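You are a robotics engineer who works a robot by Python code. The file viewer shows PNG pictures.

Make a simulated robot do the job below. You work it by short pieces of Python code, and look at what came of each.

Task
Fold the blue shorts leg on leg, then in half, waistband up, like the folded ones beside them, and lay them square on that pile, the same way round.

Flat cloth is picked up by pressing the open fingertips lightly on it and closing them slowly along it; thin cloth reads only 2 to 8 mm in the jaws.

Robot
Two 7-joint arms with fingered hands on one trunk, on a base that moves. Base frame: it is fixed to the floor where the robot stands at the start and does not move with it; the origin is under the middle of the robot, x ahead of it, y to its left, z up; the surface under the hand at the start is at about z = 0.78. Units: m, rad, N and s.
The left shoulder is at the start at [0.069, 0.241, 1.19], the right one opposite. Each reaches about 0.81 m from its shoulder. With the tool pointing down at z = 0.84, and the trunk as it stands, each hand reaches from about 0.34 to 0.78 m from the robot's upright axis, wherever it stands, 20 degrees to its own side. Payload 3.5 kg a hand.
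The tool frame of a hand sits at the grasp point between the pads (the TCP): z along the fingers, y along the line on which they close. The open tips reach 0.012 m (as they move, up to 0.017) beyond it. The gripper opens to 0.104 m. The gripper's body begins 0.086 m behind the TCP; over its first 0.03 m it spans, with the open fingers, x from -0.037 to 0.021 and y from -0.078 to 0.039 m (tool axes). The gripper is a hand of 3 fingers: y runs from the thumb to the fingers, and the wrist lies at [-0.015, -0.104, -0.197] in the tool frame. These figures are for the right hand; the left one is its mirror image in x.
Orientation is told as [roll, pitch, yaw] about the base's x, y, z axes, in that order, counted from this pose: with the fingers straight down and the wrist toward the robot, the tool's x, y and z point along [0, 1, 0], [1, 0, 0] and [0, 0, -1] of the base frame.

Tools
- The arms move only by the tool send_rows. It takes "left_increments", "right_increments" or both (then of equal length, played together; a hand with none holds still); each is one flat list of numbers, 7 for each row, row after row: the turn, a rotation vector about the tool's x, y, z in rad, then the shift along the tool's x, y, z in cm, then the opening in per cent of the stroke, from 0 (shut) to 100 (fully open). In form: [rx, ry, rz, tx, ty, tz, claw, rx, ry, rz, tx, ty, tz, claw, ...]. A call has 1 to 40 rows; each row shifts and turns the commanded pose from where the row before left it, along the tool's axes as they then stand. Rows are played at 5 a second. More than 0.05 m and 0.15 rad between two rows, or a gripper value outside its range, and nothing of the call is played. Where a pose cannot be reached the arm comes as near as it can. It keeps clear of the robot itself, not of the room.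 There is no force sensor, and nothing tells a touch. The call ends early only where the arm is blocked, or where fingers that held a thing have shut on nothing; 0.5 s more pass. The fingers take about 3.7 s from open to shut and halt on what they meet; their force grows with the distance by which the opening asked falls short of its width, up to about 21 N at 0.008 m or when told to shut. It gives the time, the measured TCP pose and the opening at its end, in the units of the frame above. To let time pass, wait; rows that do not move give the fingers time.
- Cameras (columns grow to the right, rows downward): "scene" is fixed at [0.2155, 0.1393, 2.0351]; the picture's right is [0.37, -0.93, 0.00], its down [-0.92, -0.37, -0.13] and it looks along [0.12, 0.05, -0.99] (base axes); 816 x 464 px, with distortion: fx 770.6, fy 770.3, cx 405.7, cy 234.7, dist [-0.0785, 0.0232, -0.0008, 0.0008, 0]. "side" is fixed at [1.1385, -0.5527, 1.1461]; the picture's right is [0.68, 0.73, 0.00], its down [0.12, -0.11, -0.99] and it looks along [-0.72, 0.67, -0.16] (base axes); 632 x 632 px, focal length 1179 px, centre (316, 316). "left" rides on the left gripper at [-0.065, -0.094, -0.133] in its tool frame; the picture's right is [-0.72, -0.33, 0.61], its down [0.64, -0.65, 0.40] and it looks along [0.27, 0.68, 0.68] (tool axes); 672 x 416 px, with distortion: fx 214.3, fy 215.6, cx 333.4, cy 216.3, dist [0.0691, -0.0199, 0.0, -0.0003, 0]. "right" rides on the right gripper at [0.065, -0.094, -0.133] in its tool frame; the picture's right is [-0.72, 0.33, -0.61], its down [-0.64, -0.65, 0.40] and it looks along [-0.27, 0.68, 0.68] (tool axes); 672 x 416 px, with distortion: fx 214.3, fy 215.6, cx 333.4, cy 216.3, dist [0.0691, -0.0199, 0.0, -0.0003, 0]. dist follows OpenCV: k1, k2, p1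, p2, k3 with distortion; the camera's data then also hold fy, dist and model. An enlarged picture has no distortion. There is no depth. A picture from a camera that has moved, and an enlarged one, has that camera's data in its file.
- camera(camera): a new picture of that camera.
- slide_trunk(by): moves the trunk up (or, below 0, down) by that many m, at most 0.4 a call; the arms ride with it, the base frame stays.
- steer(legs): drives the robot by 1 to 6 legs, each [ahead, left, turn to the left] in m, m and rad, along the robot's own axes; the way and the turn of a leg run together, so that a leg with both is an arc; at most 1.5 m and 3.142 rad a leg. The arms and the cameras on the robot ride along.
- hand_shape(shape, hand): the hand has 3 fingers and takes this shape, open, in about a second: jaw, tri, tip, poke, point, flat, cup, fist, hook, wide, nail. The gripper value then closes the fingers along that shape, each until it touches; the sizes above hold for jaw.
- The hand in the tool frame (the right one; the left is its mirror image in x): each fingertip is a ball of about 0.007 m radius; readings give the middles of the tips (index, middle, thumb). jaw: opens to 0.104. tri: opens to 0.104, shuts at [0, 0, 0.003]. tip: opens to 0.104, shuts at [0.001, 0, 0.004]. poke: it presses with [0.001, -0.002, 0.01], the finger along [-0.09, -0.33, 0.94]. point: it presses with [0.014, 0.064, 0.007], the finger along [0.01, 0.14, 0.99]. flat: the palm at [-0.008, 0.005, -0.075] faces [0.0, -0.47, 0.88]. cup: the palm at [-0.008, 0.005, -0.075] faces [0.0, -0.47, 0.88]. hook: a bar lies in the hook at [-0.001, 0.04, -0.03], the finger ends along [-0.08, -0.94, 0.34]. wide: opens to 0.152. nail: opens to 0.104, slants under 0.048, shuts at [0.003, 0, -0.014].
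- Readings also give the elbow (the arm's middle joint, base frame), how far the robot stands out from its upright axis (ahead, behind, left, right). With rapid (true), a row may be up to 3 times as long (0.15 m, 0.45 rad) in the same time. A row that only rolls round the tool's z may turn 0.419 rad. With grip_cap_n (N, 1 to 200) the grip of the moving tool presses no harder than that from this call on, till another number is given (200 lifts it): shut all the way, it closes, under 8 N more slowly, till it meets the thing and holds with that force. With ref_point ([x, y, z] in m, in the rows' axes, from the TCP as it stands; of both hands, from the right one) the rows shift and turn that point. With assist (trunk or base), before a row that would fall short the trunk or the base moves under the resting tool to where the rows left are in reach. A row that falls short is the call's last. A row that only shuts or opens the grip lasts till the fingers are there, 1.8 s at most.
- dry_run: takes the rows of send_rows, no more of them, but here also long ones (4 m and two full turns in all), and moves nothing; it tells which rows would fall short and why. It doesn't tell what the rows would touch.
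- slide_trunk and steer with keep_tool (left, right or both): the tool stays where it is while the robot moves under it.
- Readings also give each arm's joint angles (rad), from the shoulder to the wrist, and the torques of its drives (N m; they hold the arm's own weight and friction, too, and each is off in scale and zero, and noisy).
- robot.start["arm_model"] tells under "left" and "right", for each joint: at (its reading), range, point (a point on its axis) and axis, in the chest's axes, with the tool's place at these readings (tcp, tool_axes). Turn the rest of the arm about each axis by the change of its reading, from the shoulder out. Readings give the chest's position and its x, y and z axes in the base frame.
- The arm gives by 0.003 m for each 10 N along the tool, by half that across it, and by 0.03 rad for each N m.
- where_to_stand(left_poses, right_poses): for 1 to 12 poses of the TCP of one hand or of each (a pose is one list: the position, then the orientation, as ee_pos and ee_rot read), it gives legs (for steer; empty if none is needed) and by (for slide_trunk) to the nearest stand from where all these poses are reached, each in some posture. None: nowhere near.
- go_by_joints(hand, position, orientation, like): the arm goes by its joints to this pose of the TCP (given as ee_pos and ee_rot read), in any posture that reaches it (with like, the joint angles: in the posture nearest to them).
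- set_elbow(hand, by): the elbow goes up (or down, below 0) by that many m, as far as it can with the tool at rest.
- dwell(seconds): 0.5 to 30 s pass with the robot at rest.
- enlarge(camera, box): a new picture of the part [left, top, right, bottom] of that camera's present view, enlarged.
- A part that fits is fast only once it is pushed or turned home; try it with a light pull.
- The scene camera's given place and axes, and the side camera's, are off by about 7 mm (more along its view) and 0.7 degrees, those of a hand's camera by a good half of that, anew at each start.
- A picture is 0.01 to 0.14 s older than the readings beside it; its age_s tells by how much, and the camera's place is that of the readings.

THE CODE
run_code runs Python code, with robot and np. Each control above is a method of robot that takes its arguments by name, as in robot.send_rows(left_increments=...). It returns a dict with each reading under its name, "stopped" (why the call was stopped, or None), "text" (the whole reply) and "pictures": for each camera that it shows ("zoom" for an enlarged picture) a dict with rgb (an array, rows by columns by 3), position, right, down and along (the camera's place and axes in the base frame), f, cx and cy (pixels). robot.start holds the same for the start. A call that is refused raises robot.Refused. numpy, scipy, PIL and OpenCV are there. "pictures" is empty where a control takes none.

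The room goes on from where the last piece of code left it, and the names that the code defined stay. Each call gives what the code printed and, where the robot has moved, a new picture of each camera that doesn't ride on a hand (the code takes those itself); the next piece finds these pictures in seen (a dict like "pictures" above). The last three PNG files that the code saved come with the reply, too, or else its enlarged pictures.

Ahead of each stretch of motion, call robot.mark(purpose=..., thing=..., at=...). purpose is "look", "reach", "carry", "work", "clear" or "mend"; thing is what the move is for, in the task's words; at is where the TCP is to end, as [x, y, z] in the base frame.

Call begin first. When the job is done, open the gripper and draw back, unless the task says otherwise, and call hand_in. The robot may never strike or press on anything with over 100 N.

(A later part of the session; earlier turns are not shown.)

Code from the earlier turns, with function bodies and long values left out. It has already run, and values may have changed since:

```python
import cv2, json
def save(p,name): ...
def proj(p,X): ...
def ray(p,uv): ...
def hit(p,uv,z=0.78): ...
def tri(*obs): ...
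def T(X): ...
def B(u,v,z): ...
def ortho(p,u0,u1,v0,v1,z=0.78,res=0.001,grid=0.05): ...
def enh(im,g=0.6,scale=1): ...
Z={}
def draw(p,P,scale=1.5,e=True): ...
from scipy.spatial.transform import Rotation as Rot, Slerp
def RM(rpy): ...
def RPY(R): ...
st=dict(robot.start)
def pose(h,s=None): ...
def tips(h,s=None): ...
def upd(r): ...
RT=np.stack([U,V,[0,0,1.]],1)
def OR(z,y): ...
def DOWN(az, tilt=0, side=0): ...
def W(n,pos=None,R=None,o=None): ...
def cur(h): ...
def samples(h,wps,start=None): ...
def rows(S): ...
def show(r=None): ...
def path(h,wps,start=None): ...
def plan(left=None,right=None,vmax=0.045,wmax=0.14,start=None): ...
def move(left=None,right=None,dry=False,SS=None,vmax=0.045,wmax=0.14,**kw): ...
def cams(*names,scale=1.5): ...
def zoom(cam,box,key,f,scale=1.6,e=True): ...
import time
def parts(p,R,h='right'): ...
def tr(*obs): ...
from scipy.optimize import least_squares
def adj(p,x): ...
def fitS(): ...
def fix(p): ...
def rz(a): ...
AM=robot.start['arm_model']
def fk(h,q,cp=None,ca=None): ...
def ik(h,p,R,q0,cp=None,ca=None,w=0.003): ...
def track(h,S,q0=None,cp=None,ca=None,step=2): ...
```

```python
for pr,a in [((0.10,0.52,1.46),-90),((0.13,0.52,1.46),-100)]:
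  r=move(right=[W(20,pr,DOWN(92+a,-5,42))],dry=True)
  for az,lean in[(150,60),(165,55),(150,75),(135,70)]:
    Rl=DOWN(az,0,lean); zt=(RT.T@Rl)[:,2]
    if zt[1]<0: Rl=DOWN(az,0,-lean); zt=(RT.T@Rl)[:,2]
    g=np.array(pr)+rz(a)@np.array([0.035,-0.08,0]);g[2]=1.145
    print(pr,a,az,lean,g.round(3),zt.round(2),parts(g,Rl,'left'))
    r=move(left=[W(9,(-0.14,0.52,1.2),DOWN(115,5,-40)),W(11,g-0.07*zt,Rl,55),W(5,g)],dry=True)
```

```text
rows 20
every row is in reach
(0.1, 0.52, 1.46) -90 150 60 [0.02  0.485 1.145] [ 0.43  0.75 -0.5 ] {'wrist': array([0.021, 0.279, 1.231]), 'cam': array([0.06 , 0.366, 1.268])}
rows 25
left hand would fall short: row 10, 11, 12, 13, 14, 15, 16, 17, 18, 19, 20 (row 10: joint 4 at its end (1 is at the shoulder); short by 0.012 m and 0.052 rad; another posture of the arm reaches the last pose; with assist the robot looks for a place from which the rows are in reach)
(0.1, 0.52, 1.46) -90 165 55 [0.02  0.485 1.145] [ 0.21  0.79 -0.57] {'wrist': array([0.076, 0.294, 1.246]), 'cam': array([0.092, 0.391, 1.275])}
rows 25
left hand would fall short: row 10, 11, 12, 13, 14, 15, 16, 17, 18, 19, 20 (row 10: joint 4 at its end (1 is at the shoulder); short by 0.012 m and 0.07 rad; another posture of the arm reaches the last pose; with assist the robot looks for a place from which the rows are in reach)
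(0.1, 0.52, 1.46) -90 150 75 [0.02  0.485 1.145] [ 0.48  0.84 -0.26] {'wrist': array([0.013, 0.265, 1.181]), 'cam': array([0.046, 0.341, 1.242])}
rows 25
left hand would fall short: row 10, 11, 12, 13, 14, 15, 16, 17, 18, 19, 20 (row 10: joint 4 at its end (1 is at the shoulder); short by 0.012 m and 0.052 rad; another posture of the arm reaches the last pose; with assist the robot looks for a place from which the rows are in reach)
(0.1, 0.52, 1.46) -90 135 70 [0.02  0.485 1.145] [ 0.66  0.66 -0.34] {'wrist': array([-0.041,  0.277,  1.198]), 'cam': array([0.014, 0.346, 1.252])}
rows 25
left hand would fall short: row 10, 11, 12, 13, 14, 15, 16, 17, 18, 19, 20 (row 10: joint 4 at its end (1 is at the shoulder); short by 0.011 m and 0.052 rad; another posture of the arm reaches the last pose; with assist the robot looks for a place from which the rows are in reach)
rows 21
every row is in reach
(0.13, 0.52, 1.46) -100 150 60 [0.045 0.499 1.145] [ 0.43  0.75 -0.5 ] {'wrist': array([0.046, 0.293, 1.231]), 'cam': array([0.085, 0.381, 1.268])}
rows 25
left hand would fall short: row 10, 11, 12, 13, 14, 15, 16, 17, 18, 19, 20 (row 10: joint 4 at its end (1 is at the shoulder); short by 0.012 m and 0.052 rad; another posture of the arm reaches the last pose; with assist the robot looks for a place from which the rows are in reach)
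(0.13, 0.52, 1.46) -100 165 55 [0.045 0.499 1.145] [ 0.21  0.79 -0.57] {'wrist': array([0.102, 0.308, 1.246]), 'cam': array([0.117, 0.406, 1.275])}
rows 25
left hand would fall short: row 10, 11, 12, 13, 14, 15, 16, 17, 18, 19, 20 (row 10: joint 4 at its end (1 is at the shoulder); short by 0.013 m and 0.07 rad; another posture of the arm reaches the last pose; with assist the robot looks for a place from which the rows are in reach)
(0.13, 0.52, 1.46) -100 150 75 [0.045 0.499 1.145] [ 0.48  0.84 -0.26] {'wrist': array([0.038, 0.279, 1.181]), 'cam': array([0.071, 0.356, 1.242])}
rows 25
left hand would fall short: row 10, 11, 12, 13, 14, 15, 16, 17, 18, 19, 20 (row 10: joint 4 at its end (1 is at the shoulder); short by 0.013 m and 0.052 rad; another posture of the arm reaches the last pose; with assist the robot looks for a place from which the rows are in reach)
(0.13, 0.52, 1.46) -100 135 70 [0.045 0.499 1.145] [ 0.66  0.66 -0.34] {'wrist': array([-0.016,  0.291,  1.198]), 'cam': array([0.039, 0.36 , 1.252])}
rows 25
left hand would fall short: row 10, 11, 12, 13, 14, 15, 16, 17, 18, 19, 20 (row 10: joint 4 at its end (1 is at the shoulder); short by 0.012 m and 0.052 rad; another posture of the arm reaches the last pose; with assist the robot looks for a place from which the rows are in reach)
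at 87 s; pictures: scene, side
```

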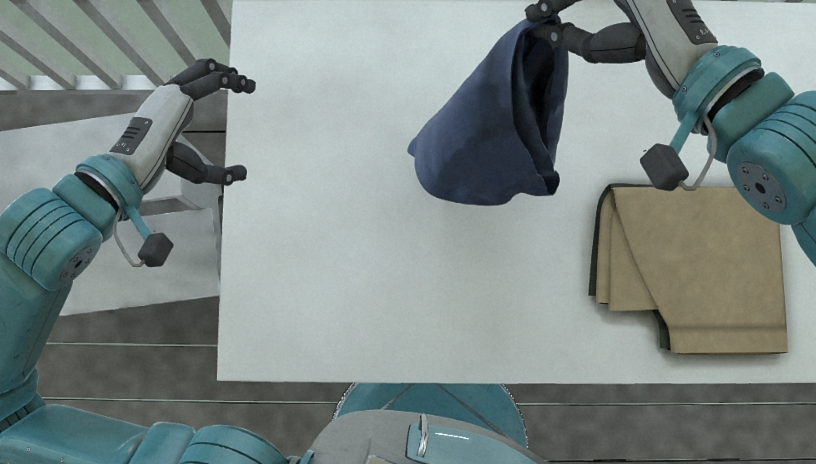

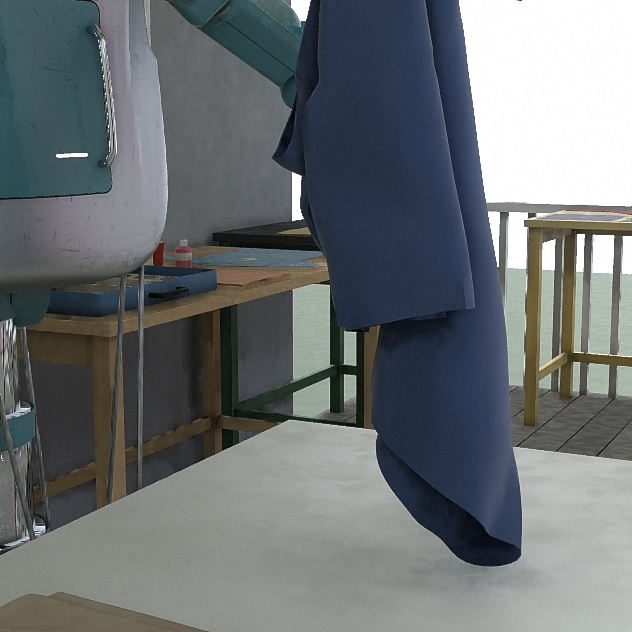

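```python
pr=(0.16,0.52,1.46);a=-100
Rr=[W(22,pr,DOWN(92+a,-5,42))]
Rl=DOWN(150,0,-60);zt=(RT.T@Rl)[:,2];print(zt)
g=np.array([0.075,0.50,1.145])
L1=[W(22,(-0.07,0.54,1.11),DOWN(122,0,-48),55)]
r=move(left=L1+[W(8,g-0.07*zt-[0,0,0.02],Rl),W(5,g)],right=Rr,dry=True)
if 'every row is in reach' in r['text']:
    robot.mark(purpose='reach',thing='second waistband corner of the blue shorts',at=B(*g).tolist())
    r=move(L1,Rr)
    time.sleep(2.5)
    cams('left')
```

```text
[ 0.4330127  0.75      -0.5      ]
rows 35
every row is in reach
left T [-0.0709  0.5402  1.1093] y [-0.53  0.85  0.  ] z [ 0.63  0.4  -0.67] open 0.0579 elb [-0.41  0.35  1.32] q [ 1.58  1.18 -1.99  2.35  0.16 -1.26  2.82]
right T [0.1598 0.5203 1.4596] y [ 0.99 -0.14 -0.09] z [ 0.03  0.67 -0.74] open 0.0 elb [0.19 0.16 1.55] q [ 2.54 -0.33 -2.14  0.85  1.9  -1.59  2.52]
t 91.4 stopped None chest [0.0164, -0.0001, 1.3425]
at 93 s; pictures: scene, side, a.png
```

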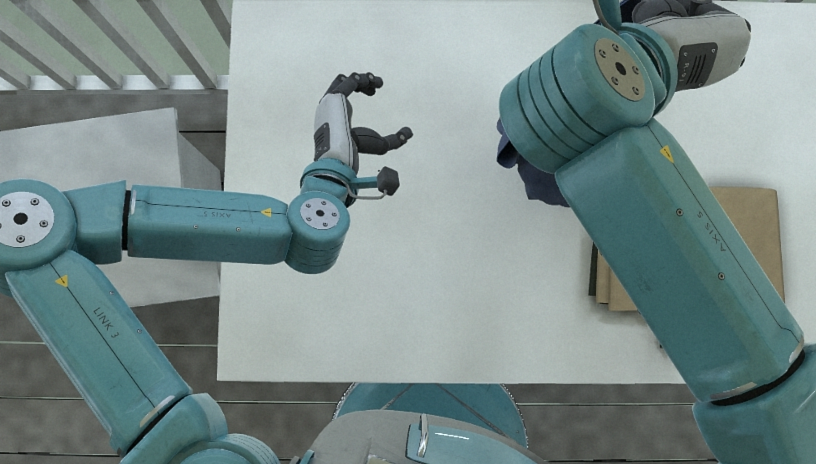

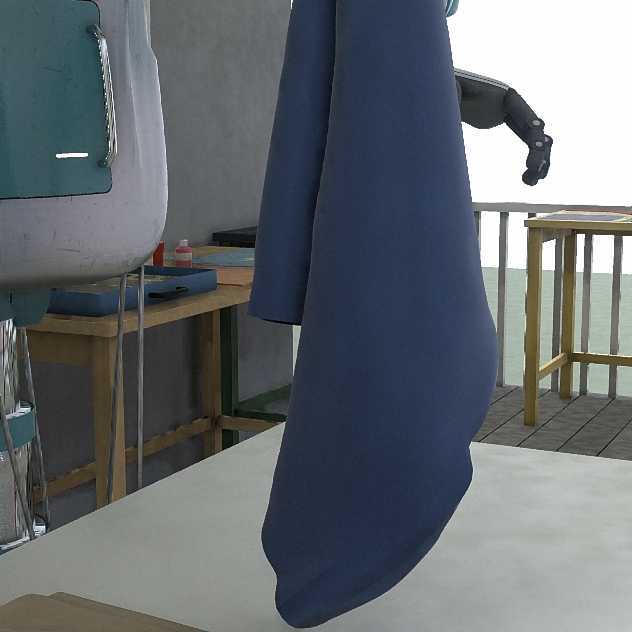

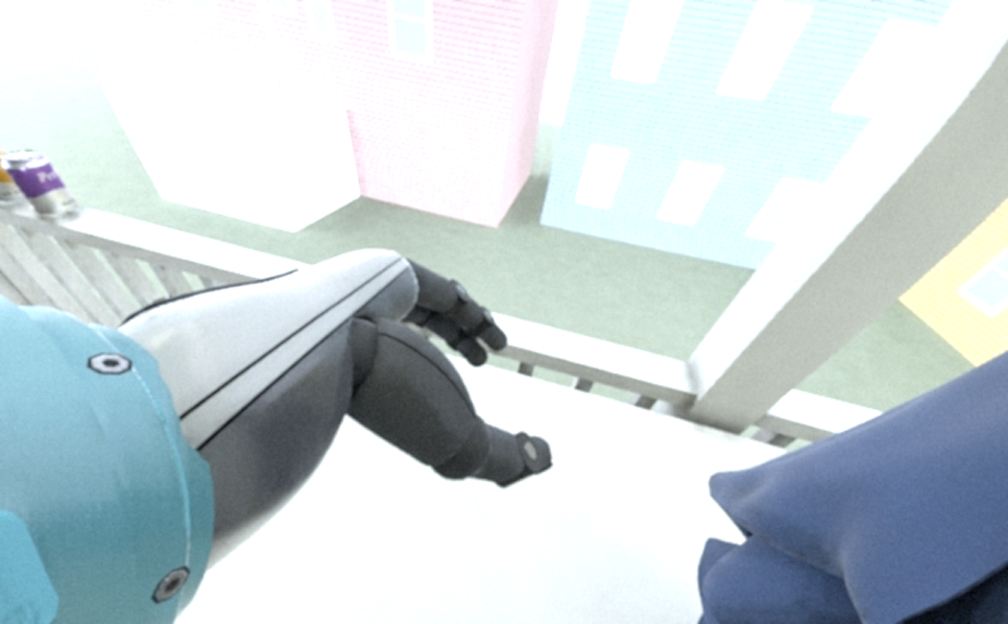

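```python
zoom('scene',[460,100,600,215],'c2','a',1.5)
zoom('left',[440,260,672,416],'l2','b',1.6)
```

```text
at 93 s; pictures: a.png, b.png
```

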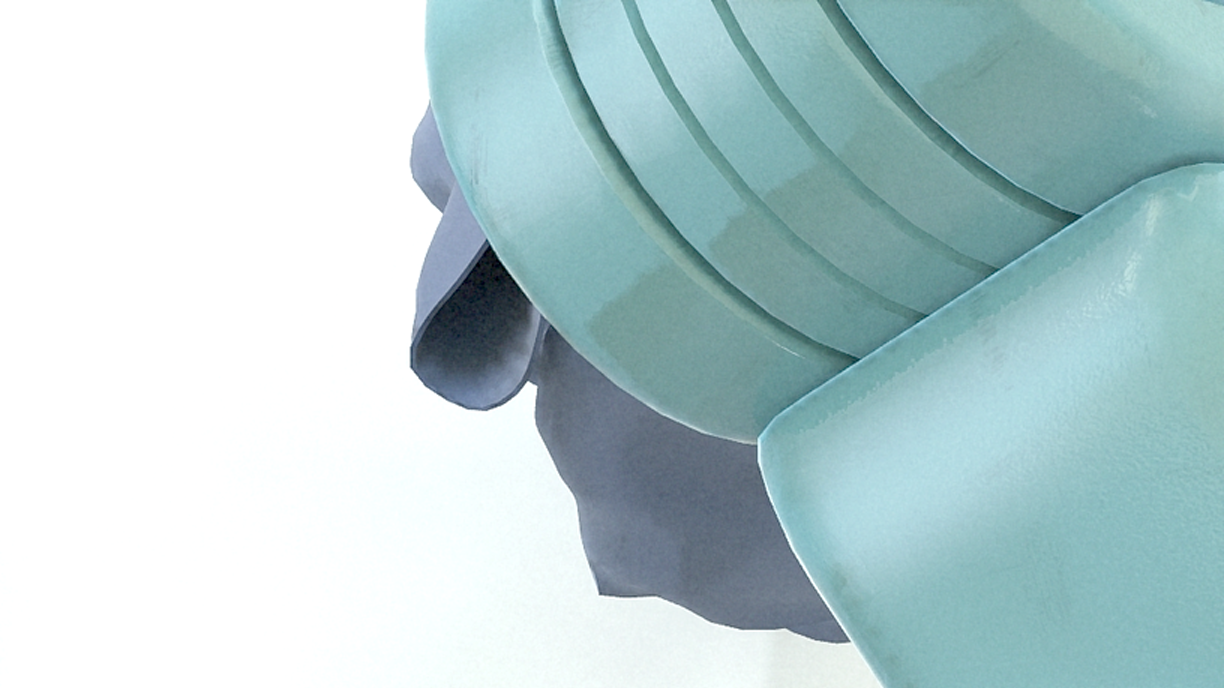

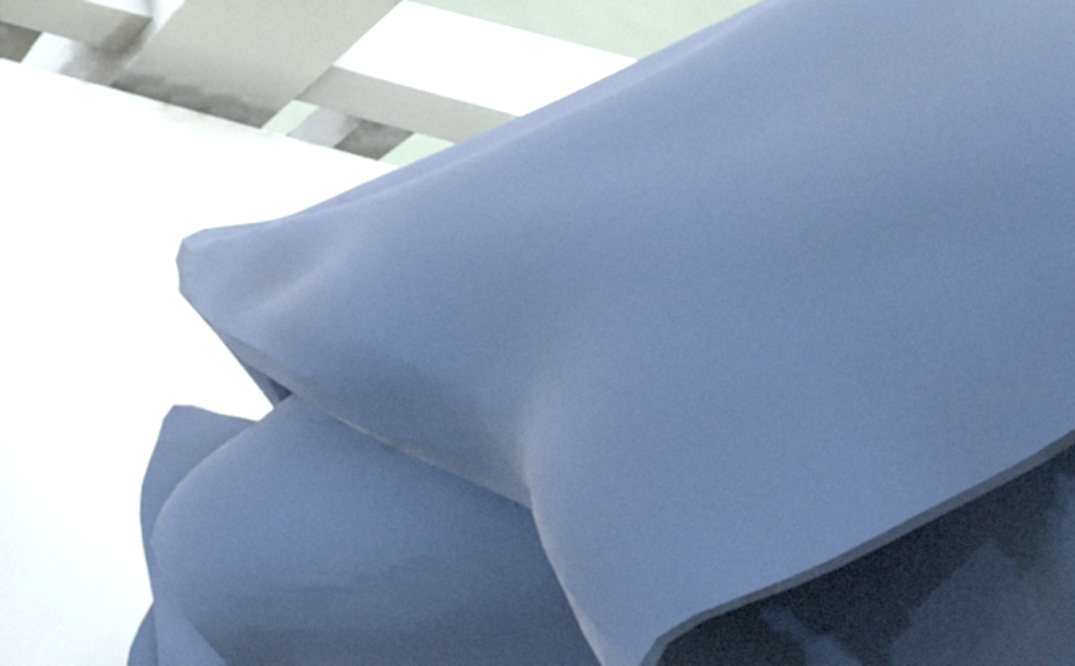

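```python
Q={}
Q['c']=tr(('c2',(412,358),1.5),('l2',(658,638),1.6))
Q['n']=tr(('c2',(452,190),1.5),('l2',(530,500),1.6))
Q['F']=tr(('c2',(488,243),1.5),('l2',(900,530),1.6))
Q['F2']=tr(('c2',(488,243),1.5),('l2',(1050,445),1.6))
for z in[1.12,1.14,1.16]: print(z,T(hit(fix(Z['c2']),np.array((470,405))/1.5,z)).round(3),T(hit(fix(Z['c2']),np.array((535,360))/1.5,z)).round(3),T(hit(fix(Z['c2']),np.array((488,243))/1.5,z)).round(3))
```

```text
T [0.061 0.475 1.126] [0.003 0.003]
T [0.074 0.506 1.104] [0.0065 0.0065]
T [0.075 0.489 1.145] [0.0014 0.0014]
T [0.072 0.488 1.163] [0.002 0.002]
1.12 [0.074 0.463 1.12 ] [0.087 0.473 1.12 ] [0.078 0.497 1.12 ]
1.14 [0.071 0.459 1.14 ] [0.084 0.468 1.14 ] [0.075 0.492 1.14 ]
1.16 [0.068 0.454 1.16 ] [0.081 0.463 1.16 ] [0.072 0.487 1.16 ]
at 93 s; pictures: none, as the robot has not moved
```

```python
Rl=DOWN(158,0,-60);zt=(RT.T@Rl)[:,2];print(zt)
g=np.array([0.076,0.494,1.136])
pre=g-0.065*zt
L=[W(6,(-0.02,0.47,1.12),DOWN(140,0,-54)),W(6,pre,Rl,42)]
r=move(left=L+[W(5,g)],dry=True)
if 'every row is in reach' in r['text']:
    robot.mark(purpose='reach',thing='second waistband corner of the blue shorts',at=B(*g).tolist())
    r=move(L)
    zoom('left',[290,180,520,416],'l2','a',2)
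    zoom('scene',[440,110,580,230],'c2','b',1.5)
```

```text
[ 0.32441883  0.80296477 -0.5       ]
rows 17
every row is in reach
left T [0.0544 0.4402 1.1685] y [-0.93  0.38  0.  ] z [ 0.33  0.8  -0.5 ] open 0.0429 elb [-0.12  0.2   1.06] q [ 0.36 -0.1  -0.89  2.15 -1.17 -2.01  2.04]
right T [0.1595 0.5202 1.4595] y [ 0.99 -0.14 -0.09] z [ 0.03  0.67 -0.74] open 0.0 elb [0.19 0.16 1.56] q [ 2.54 -0.33 -2.14  0.86  1.9  -1.58  2.52]
t 98.2 stopped None chest [0.0161, 0.0001, 1.343]
at 98 s; pictures: scene, side, a.png, b.png
```

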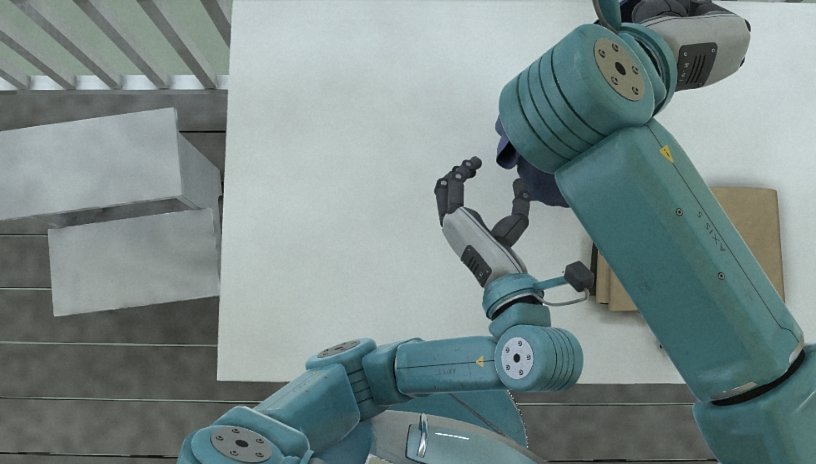

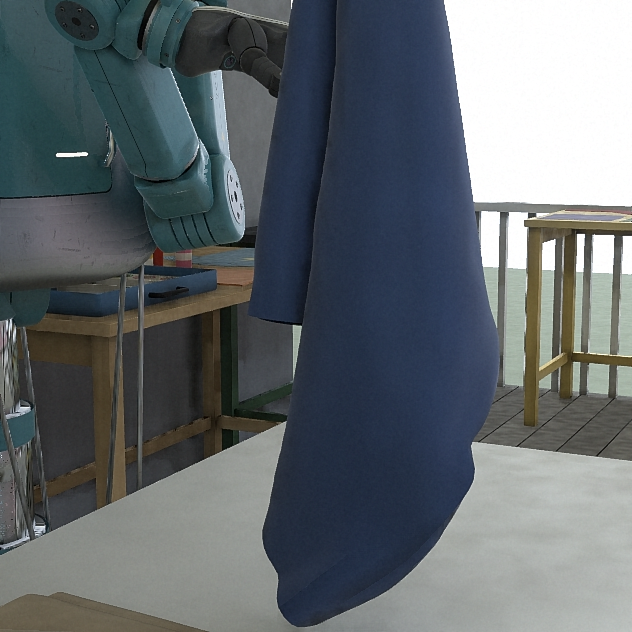

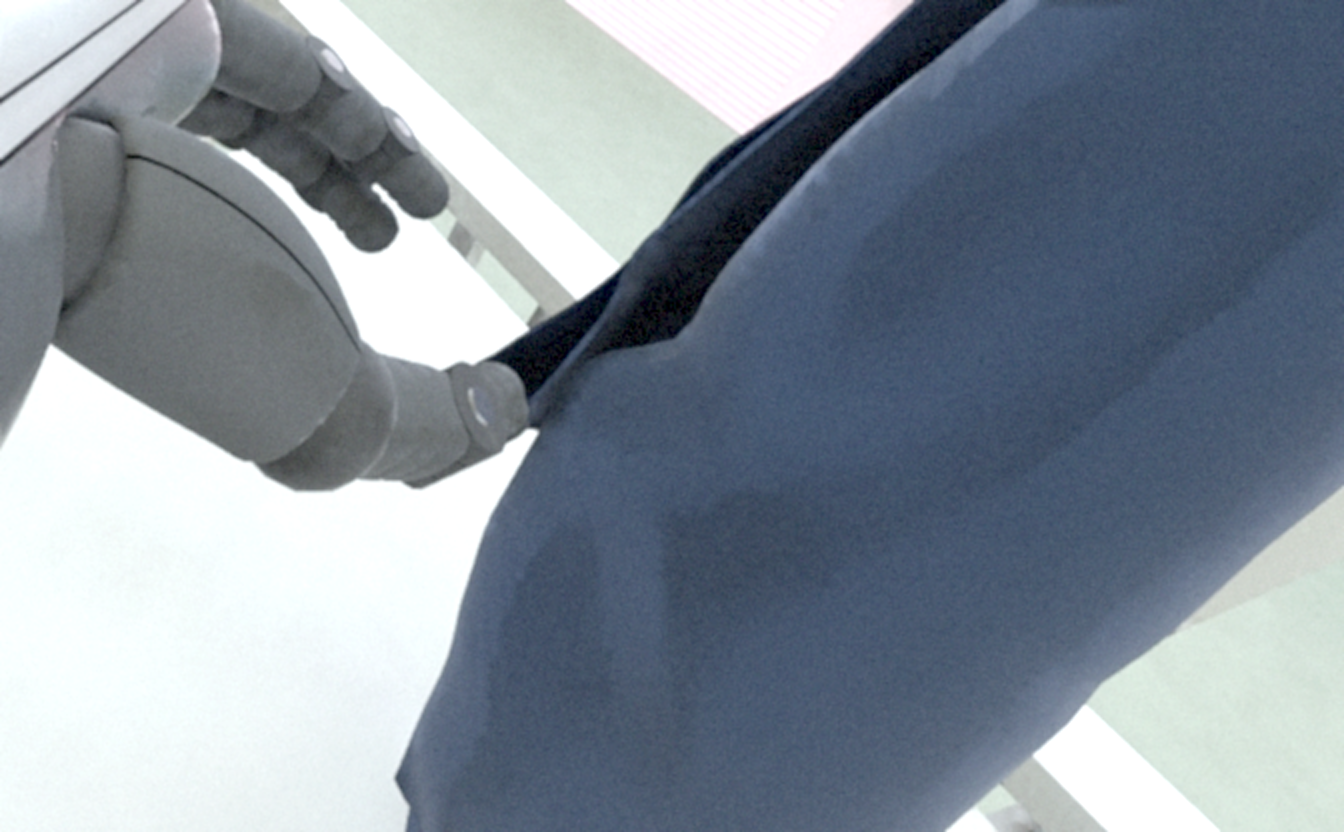

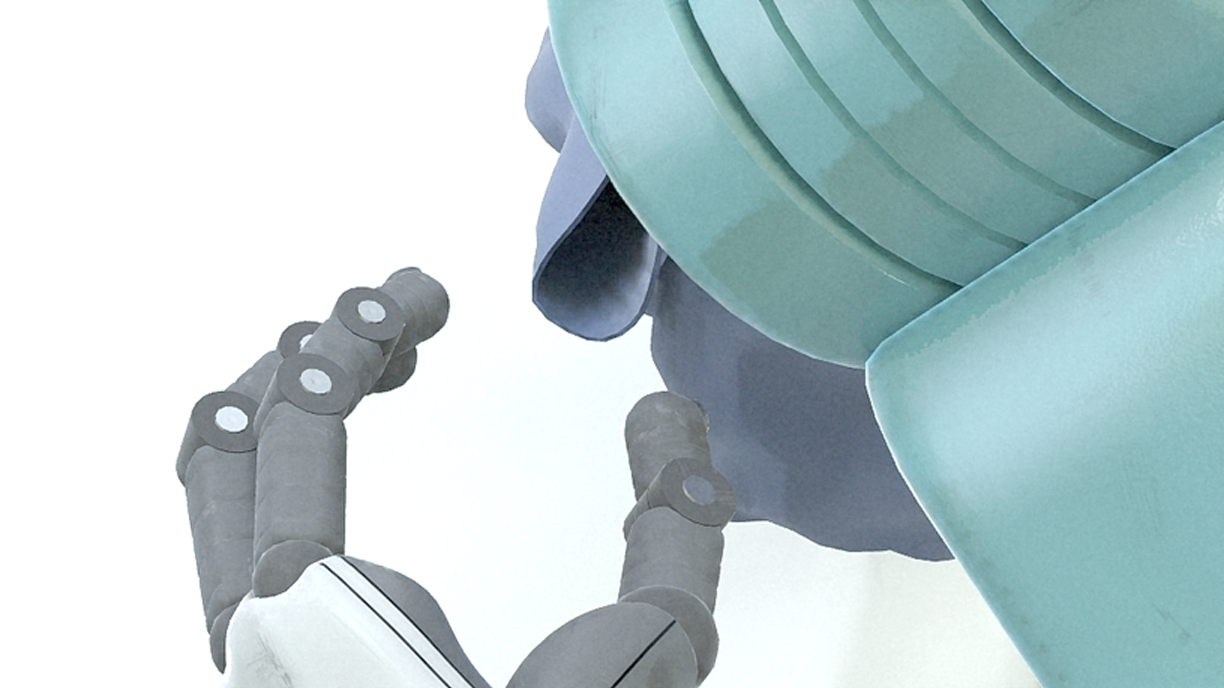

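```python
def curve(k,pts,s,n=12):
    pts=np.array(pts,float)/s;out=[]
    for a,b in zip(pts[:-1],pts[1:]): out+= [a+(b-a)*t for t in np.linspace(0,1,n,endpoint=False)]
    return k,out
def match(k,uv,s,cv):
    best=None
    for q in cv[1]:
        X,e=tri((fix(Z[k]),np.array(uv)/s),(fix(Z[cv[0]]),q))
        if best is None or e[0]<best[1]: best=(X,e[0],q)
    print(uv,'->',T(best[0]).round(3),round(best[1],4),(best[2]*2).round());return best[0]
seam=curve('l2',[(1000,0),(850,125),(730,260),(680,338),(590,360),(540,430),(490,520),(450,650),(397,778)],2)
kedge=curve('l2',[(910,0),(830,80),(690,195),(640,250),(600,320),(560,370),(535,425)],2)
print('seam');
for uv in[(663,258),(655,315),(652,350),(665,385)]: match('c2',uv,1.5,seam)
print('K');
for uv in[(657,245),(648,290),(630,328),(600,340),(560,330)]: match('c2',uv,1.5,kedge)
print(T(tips('left')).round(3))
r=robot.enlarge(camera='scene',box=[485,135,545,195]); Z['c3']=r['pictures']['zoom']
Q={n:X for n,X in zip('imt',tips('left'))}
save(draw(fix(Z['c3']),Q,2),'a.png')
zoom('left',[340,220,440,320],'l3','b',2); save((np.clip(cv2.resize(Z['l3']['rgb'],None,fx=2,fy=2,interpolation=cv2.INTER_CUBIC)/255*3,0,1)**0.6*255).astype(np.uint8),'b.png')
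```

```text
seam
(663, 258) -> [0.084 0.471 1.152] 0.0001 [582. 372.]
(655, 315) -> [0.086 0.465 1.127] 0.0001 [532. 445.]
(652, 350) -> [0.089 0.464 1.099] 0.0001 [494. 512.]
(665, 385) -> [0.095 0.461 1.077] 0.0 [473. 574.]
K
(657, 245) -> [0.081 0.47  1.169] 0.0001 [600. 320.]
(648, 290) -> [0.082 0.465 1.148] 0.0 [554. 384.]
(630, 328) -> [0.082 0.461 1.138] 0.0028 [537. 420.]
(600, 340) -> [0.079 0.46  1.136] 0.0061 [537. 420.]
(560, 330) -> [0.075 0.466 1.128] 0.0094 [537. 420.]
[[0.031 0.456 1.172]
 [0.026 0.45  1.157]
 [0.081 0.432 1.167]]
at 98 s; pictures: a.png, b.png
```

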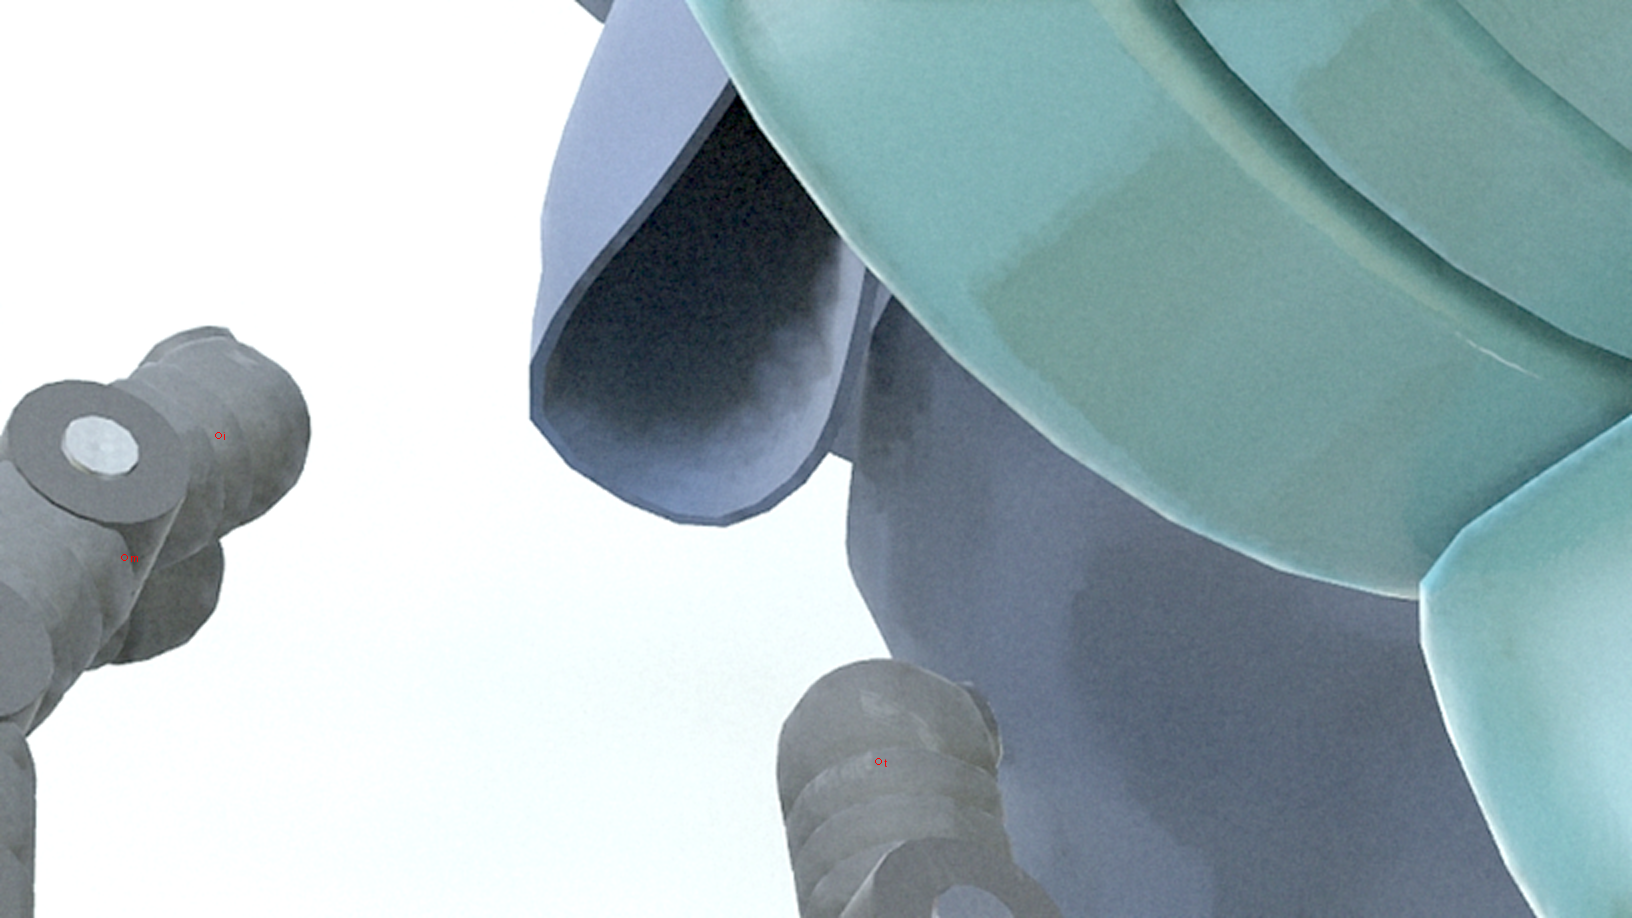

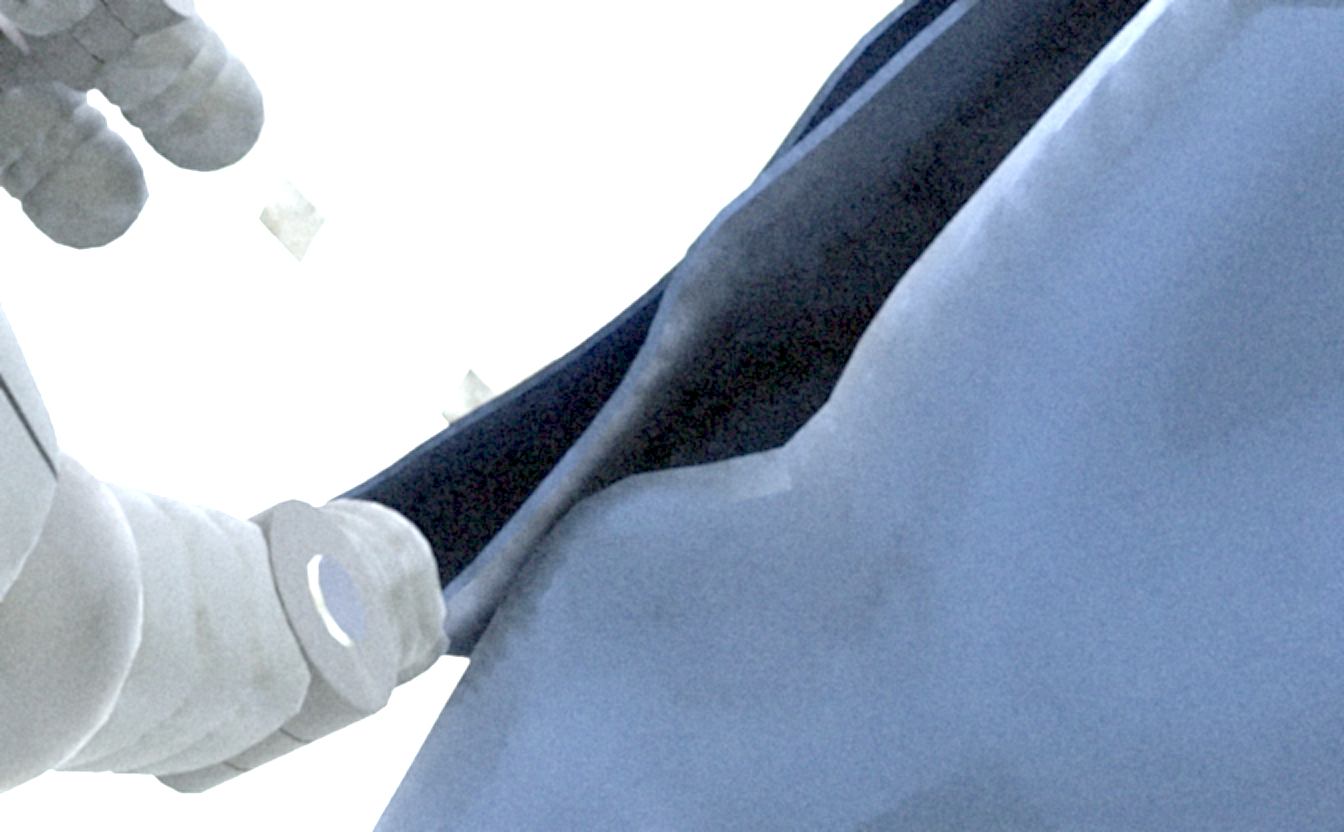

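```python
L=[W(4,(0.063,0.470,1.188)),W(3,(0.069,0.494,1.172)),W(3,(0.068,0.497,1.150))]
r=move(left=L,dry=True)
if 'every row is in reach' in r['text']:
    robot.mark(purpose='reach',thing='second waistband corner of the blue shorts',at=B(0.068,0.497,1.150).tolist())
    r=move(L)
    zoom('left',[300,200,440,340],'l3','a',2); save((np.clip(cv2.resize(Z['l3']['rgb'],None,fx=2,fy=2,interpolation=cv2.INTER_CUBIC)/255*2.5,0,1)**0.6*255).astype(np.uint8),'a.png')
    zoom('scene',[460,110,560,200],'c2','b',1.5)
```

```text
rows 10
every row is in reach
left T [0.0683 0.4972 1.1497] y [-0.93  0.38  0.  ] z [ 0.33  0.8  -0.5 ] open 0.043 elb [-0.13  0.25  1.08] q [ 0.49 -0.02 -0.83  1.98 -0.94 -1.97  2.2 ]
right T [0.1597 0.5199 1.4596] y [ 0.99 -0.14 -0.09] z [ 0.03  0.67 -0.74] open 0.0 elb [0.19 0.15 1.56] q [ 2.54 -0.33 -2.14  0.86  1.9  -1.59  2.52]
t 100.8 stopped None chest [0.0163, 0.0, 1.3424]
at 102 s; pictures: scene, side, a.png, b.png
```

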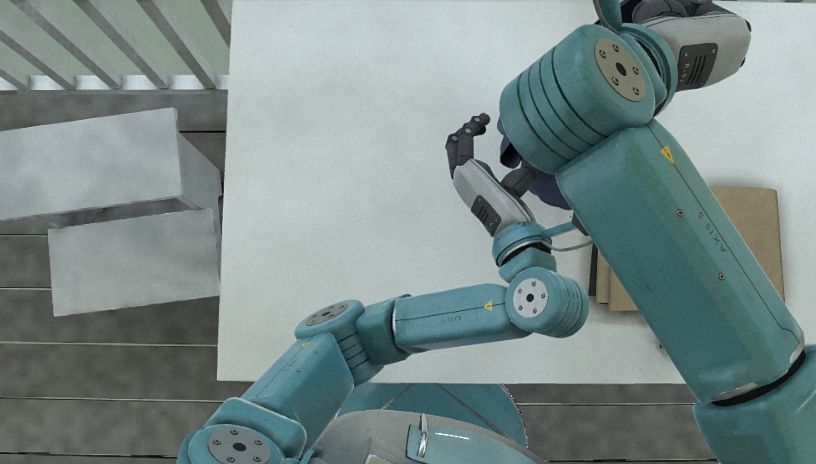

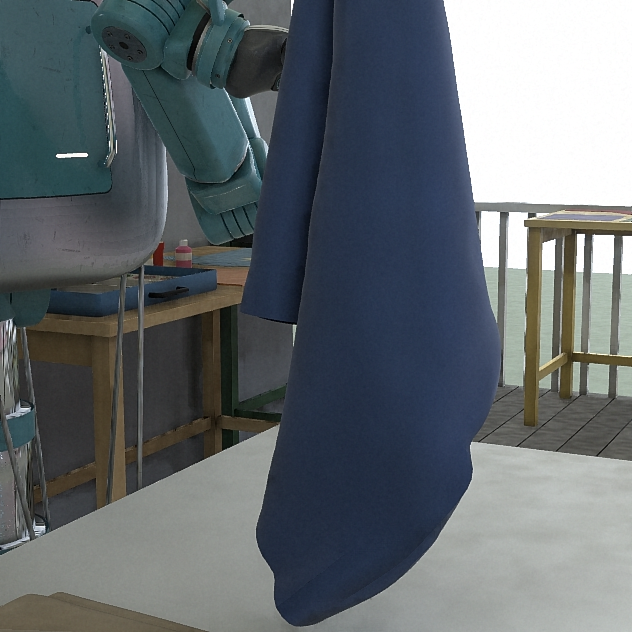

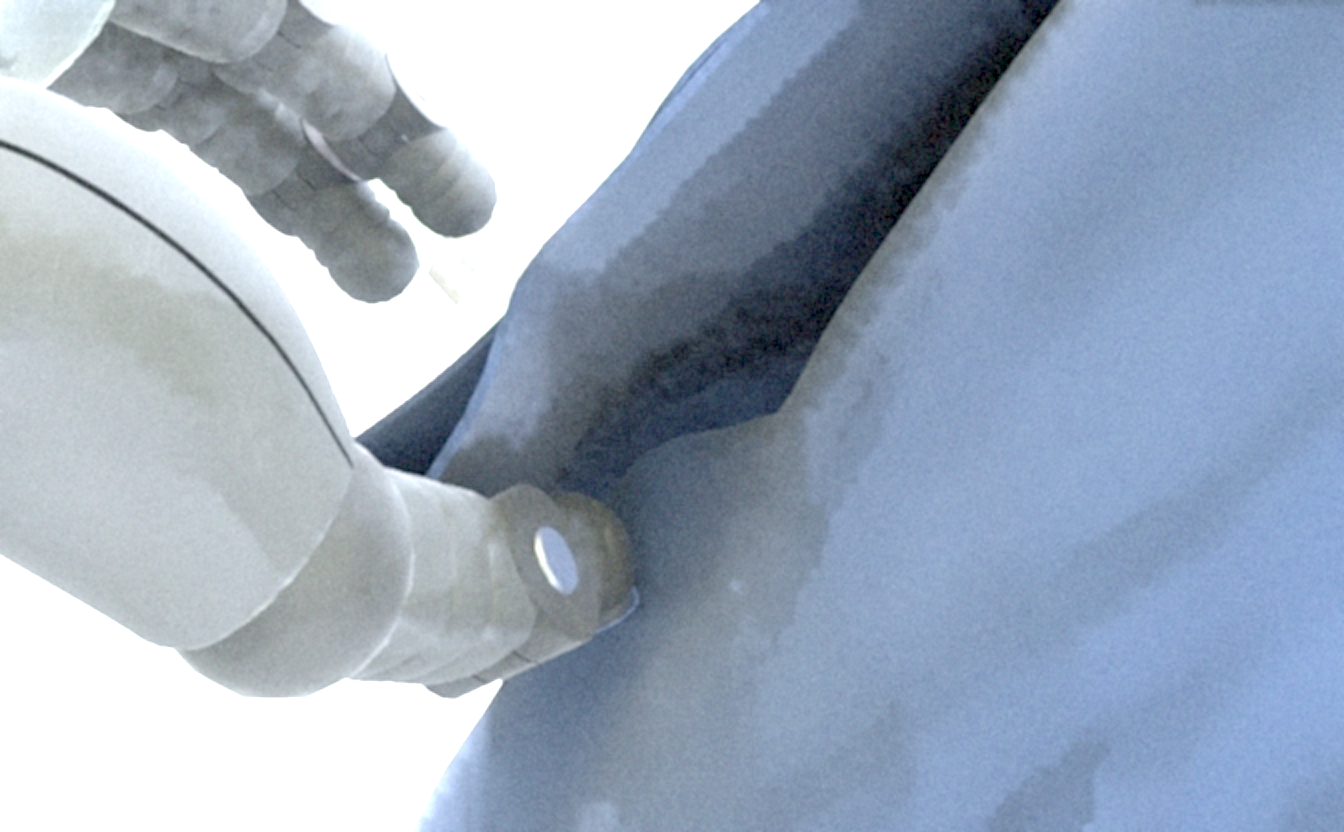

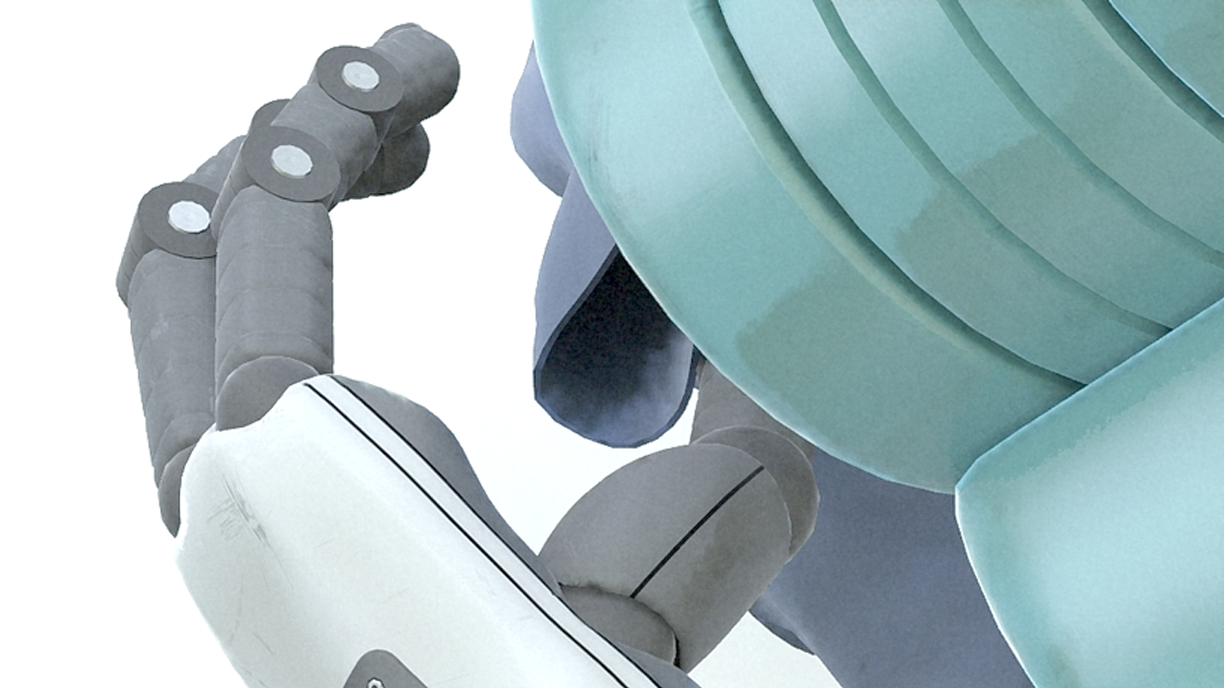

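```python
r=move(left=[W(1,o=0),W(1)])
print(st['left_fingertips'])
zoom('left',[300,200,440,340],'l3','a',2); save((np.clip(cv2.resize(Z['l3']['rgb'],None,fx=2,fy=2,interpolation=cv2.INTER_CUBIC)/255*2.5,0,1)**0.6*255).astype(np.uint8),'a.png')
zoom('scene',[460,110,560,200],'c2','b',1.5)
```

```text
left T [0.0682 0.4971 1.15  ] y [-0.93  0.38  0.  ] z [ 0.33  0.8  -0.5 ] open 0.0 elb [-0.13  0.25  1.08] q [ 0.49 -0.02 -0.83  1.98 -0.94 -1.97  2.2 ]
right T [0.1597 0.5199 1.4594] y [ 0.99 -0.14 -0.09] z [ 0.03  0.67 -0.74] open 0.0 elb [0.19 0.16 1.56] q [ 2.54 -0.33 -2.14  0.86  1.9  -1.59  2.52]
t 104.2 stopped None chest [0.0162, 0.0, 1.3424]
[[-0.0069, 0.0033, 0.0048], [0.0103, 0.0041, 0.0037], [0.0015, -0.0084, 0.0039]]
at 105 s; pictures: scene, side, a.png, b.png
```

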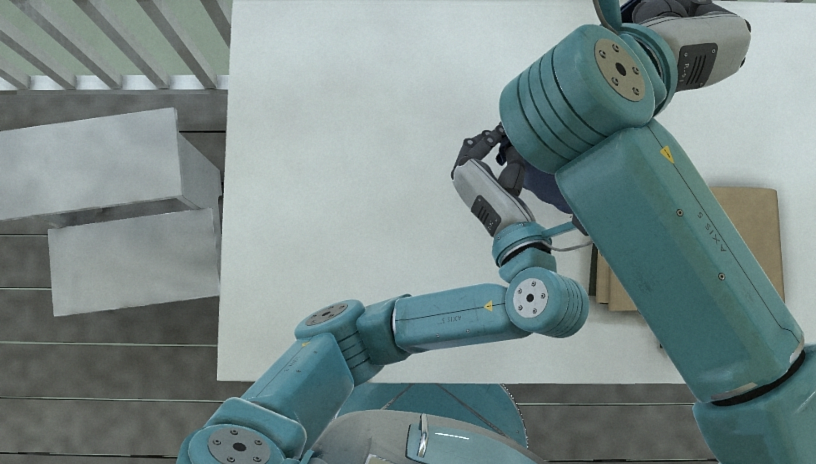

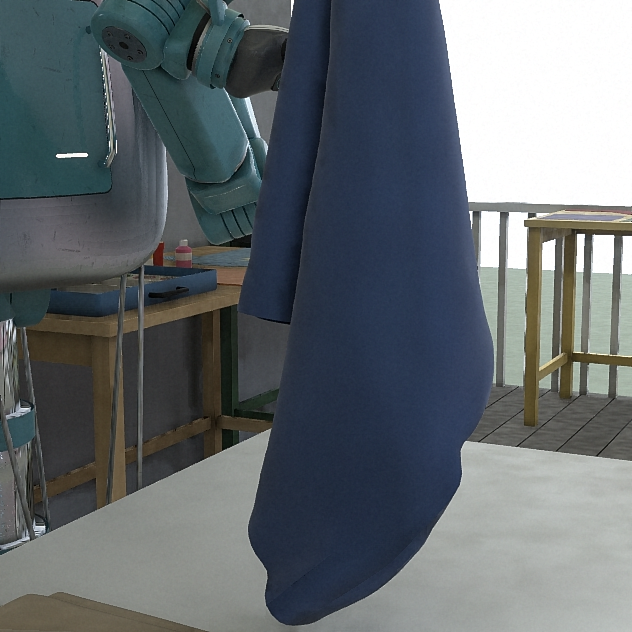

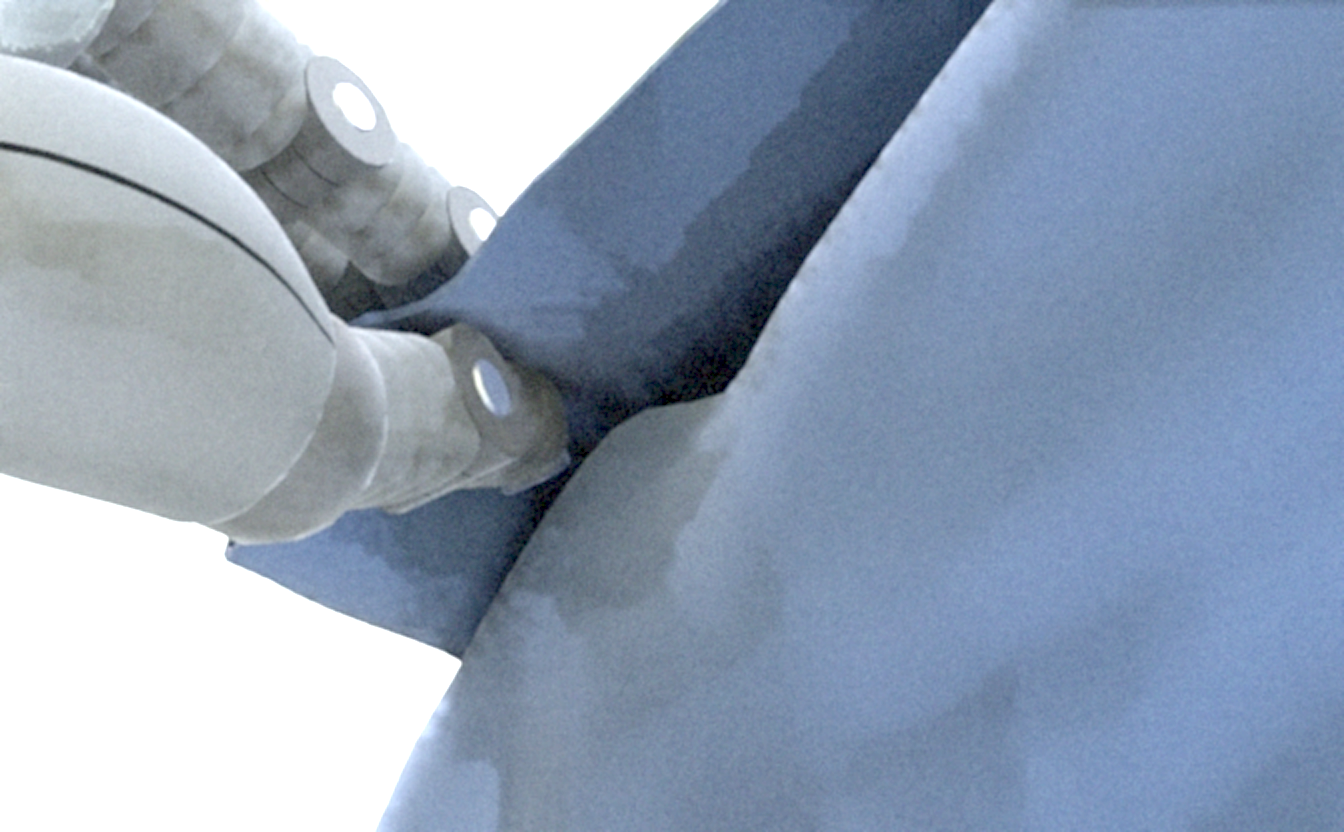

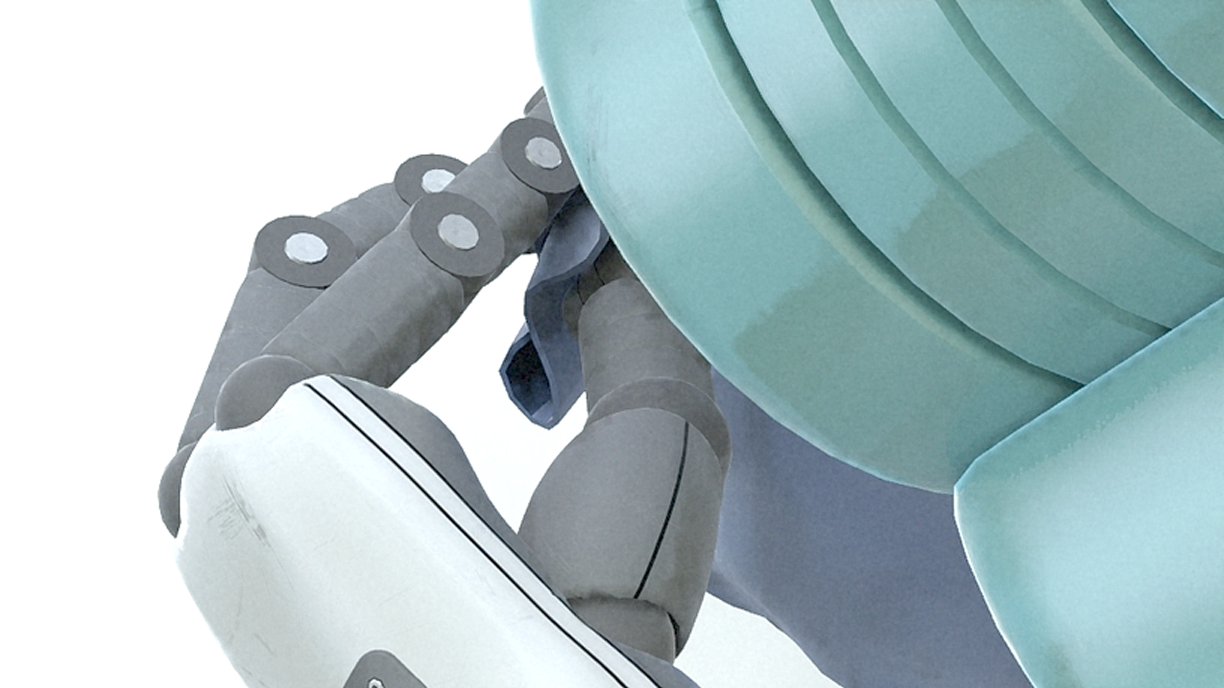

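```python
pl=rz(-21.6)@np.array([-0.19,0.53,1.44]); pr=rz(-21.6)@np.array([0.128,0.53,1.44]); print(pl,pr)
L=[W(11,(0.0,0.55,1.30),DOWN(110,15,-25)),W(13,pl,DOWN(68.4,25,0))]
Rr=[W(24,pr,DOWN(60,20,55))]
SS=plan(L,Rr); print(np.linalg.norm(SS['left'][:,:3]-SS['right'][:,:3],axis=1).round(3))
r=move(SS=SS,dry=True)
if 'every row is in reach' in r['text']:
    robot.mark(purpose='work',thing='blue shorts',at=B(*pl).tolist())
    r=move(SS=SS)
    cams('left','right')
```

```text
[0.01844848 0.5627252  1.44      ] [0.3141174  0.44566159 1.44      ]
[0.323 0.322 0.316 0.309 0.301 0.293 0.286 0.281 0.278 0.277 0.278 0.28
 0.281 0.283 0.286 0.289 0.292 0.296 0.301 0.305 0.309 0.313 0.315 0.317
 0.318]
rows 24
every row is in reach
left T [0.0181 0.5626 1.4398] y [0.33 0.84 0.43] z [ 0.16  0.4  -0.9 ] open 0.0 elb [-0.01  0.35  1.3 ] q [ 1.38 -0.37  0.2   1.86 -0.45 -2.01 -0.31]
right T [0.3139 0.4457 1.4406] y [0.47 0.81 0.34] z [-0.62  0.58 -0.53] open 0.0 elb [ 0.5  -0.01  1.48] q [ 2.47  0.95 -2.11  1.94  1.25 -0.36  1.77]
t 110.6 stopped None chest [0.0161, -0.0001, 1.343]
at 111 s; pictures: scene, side, a.png, b.png
```

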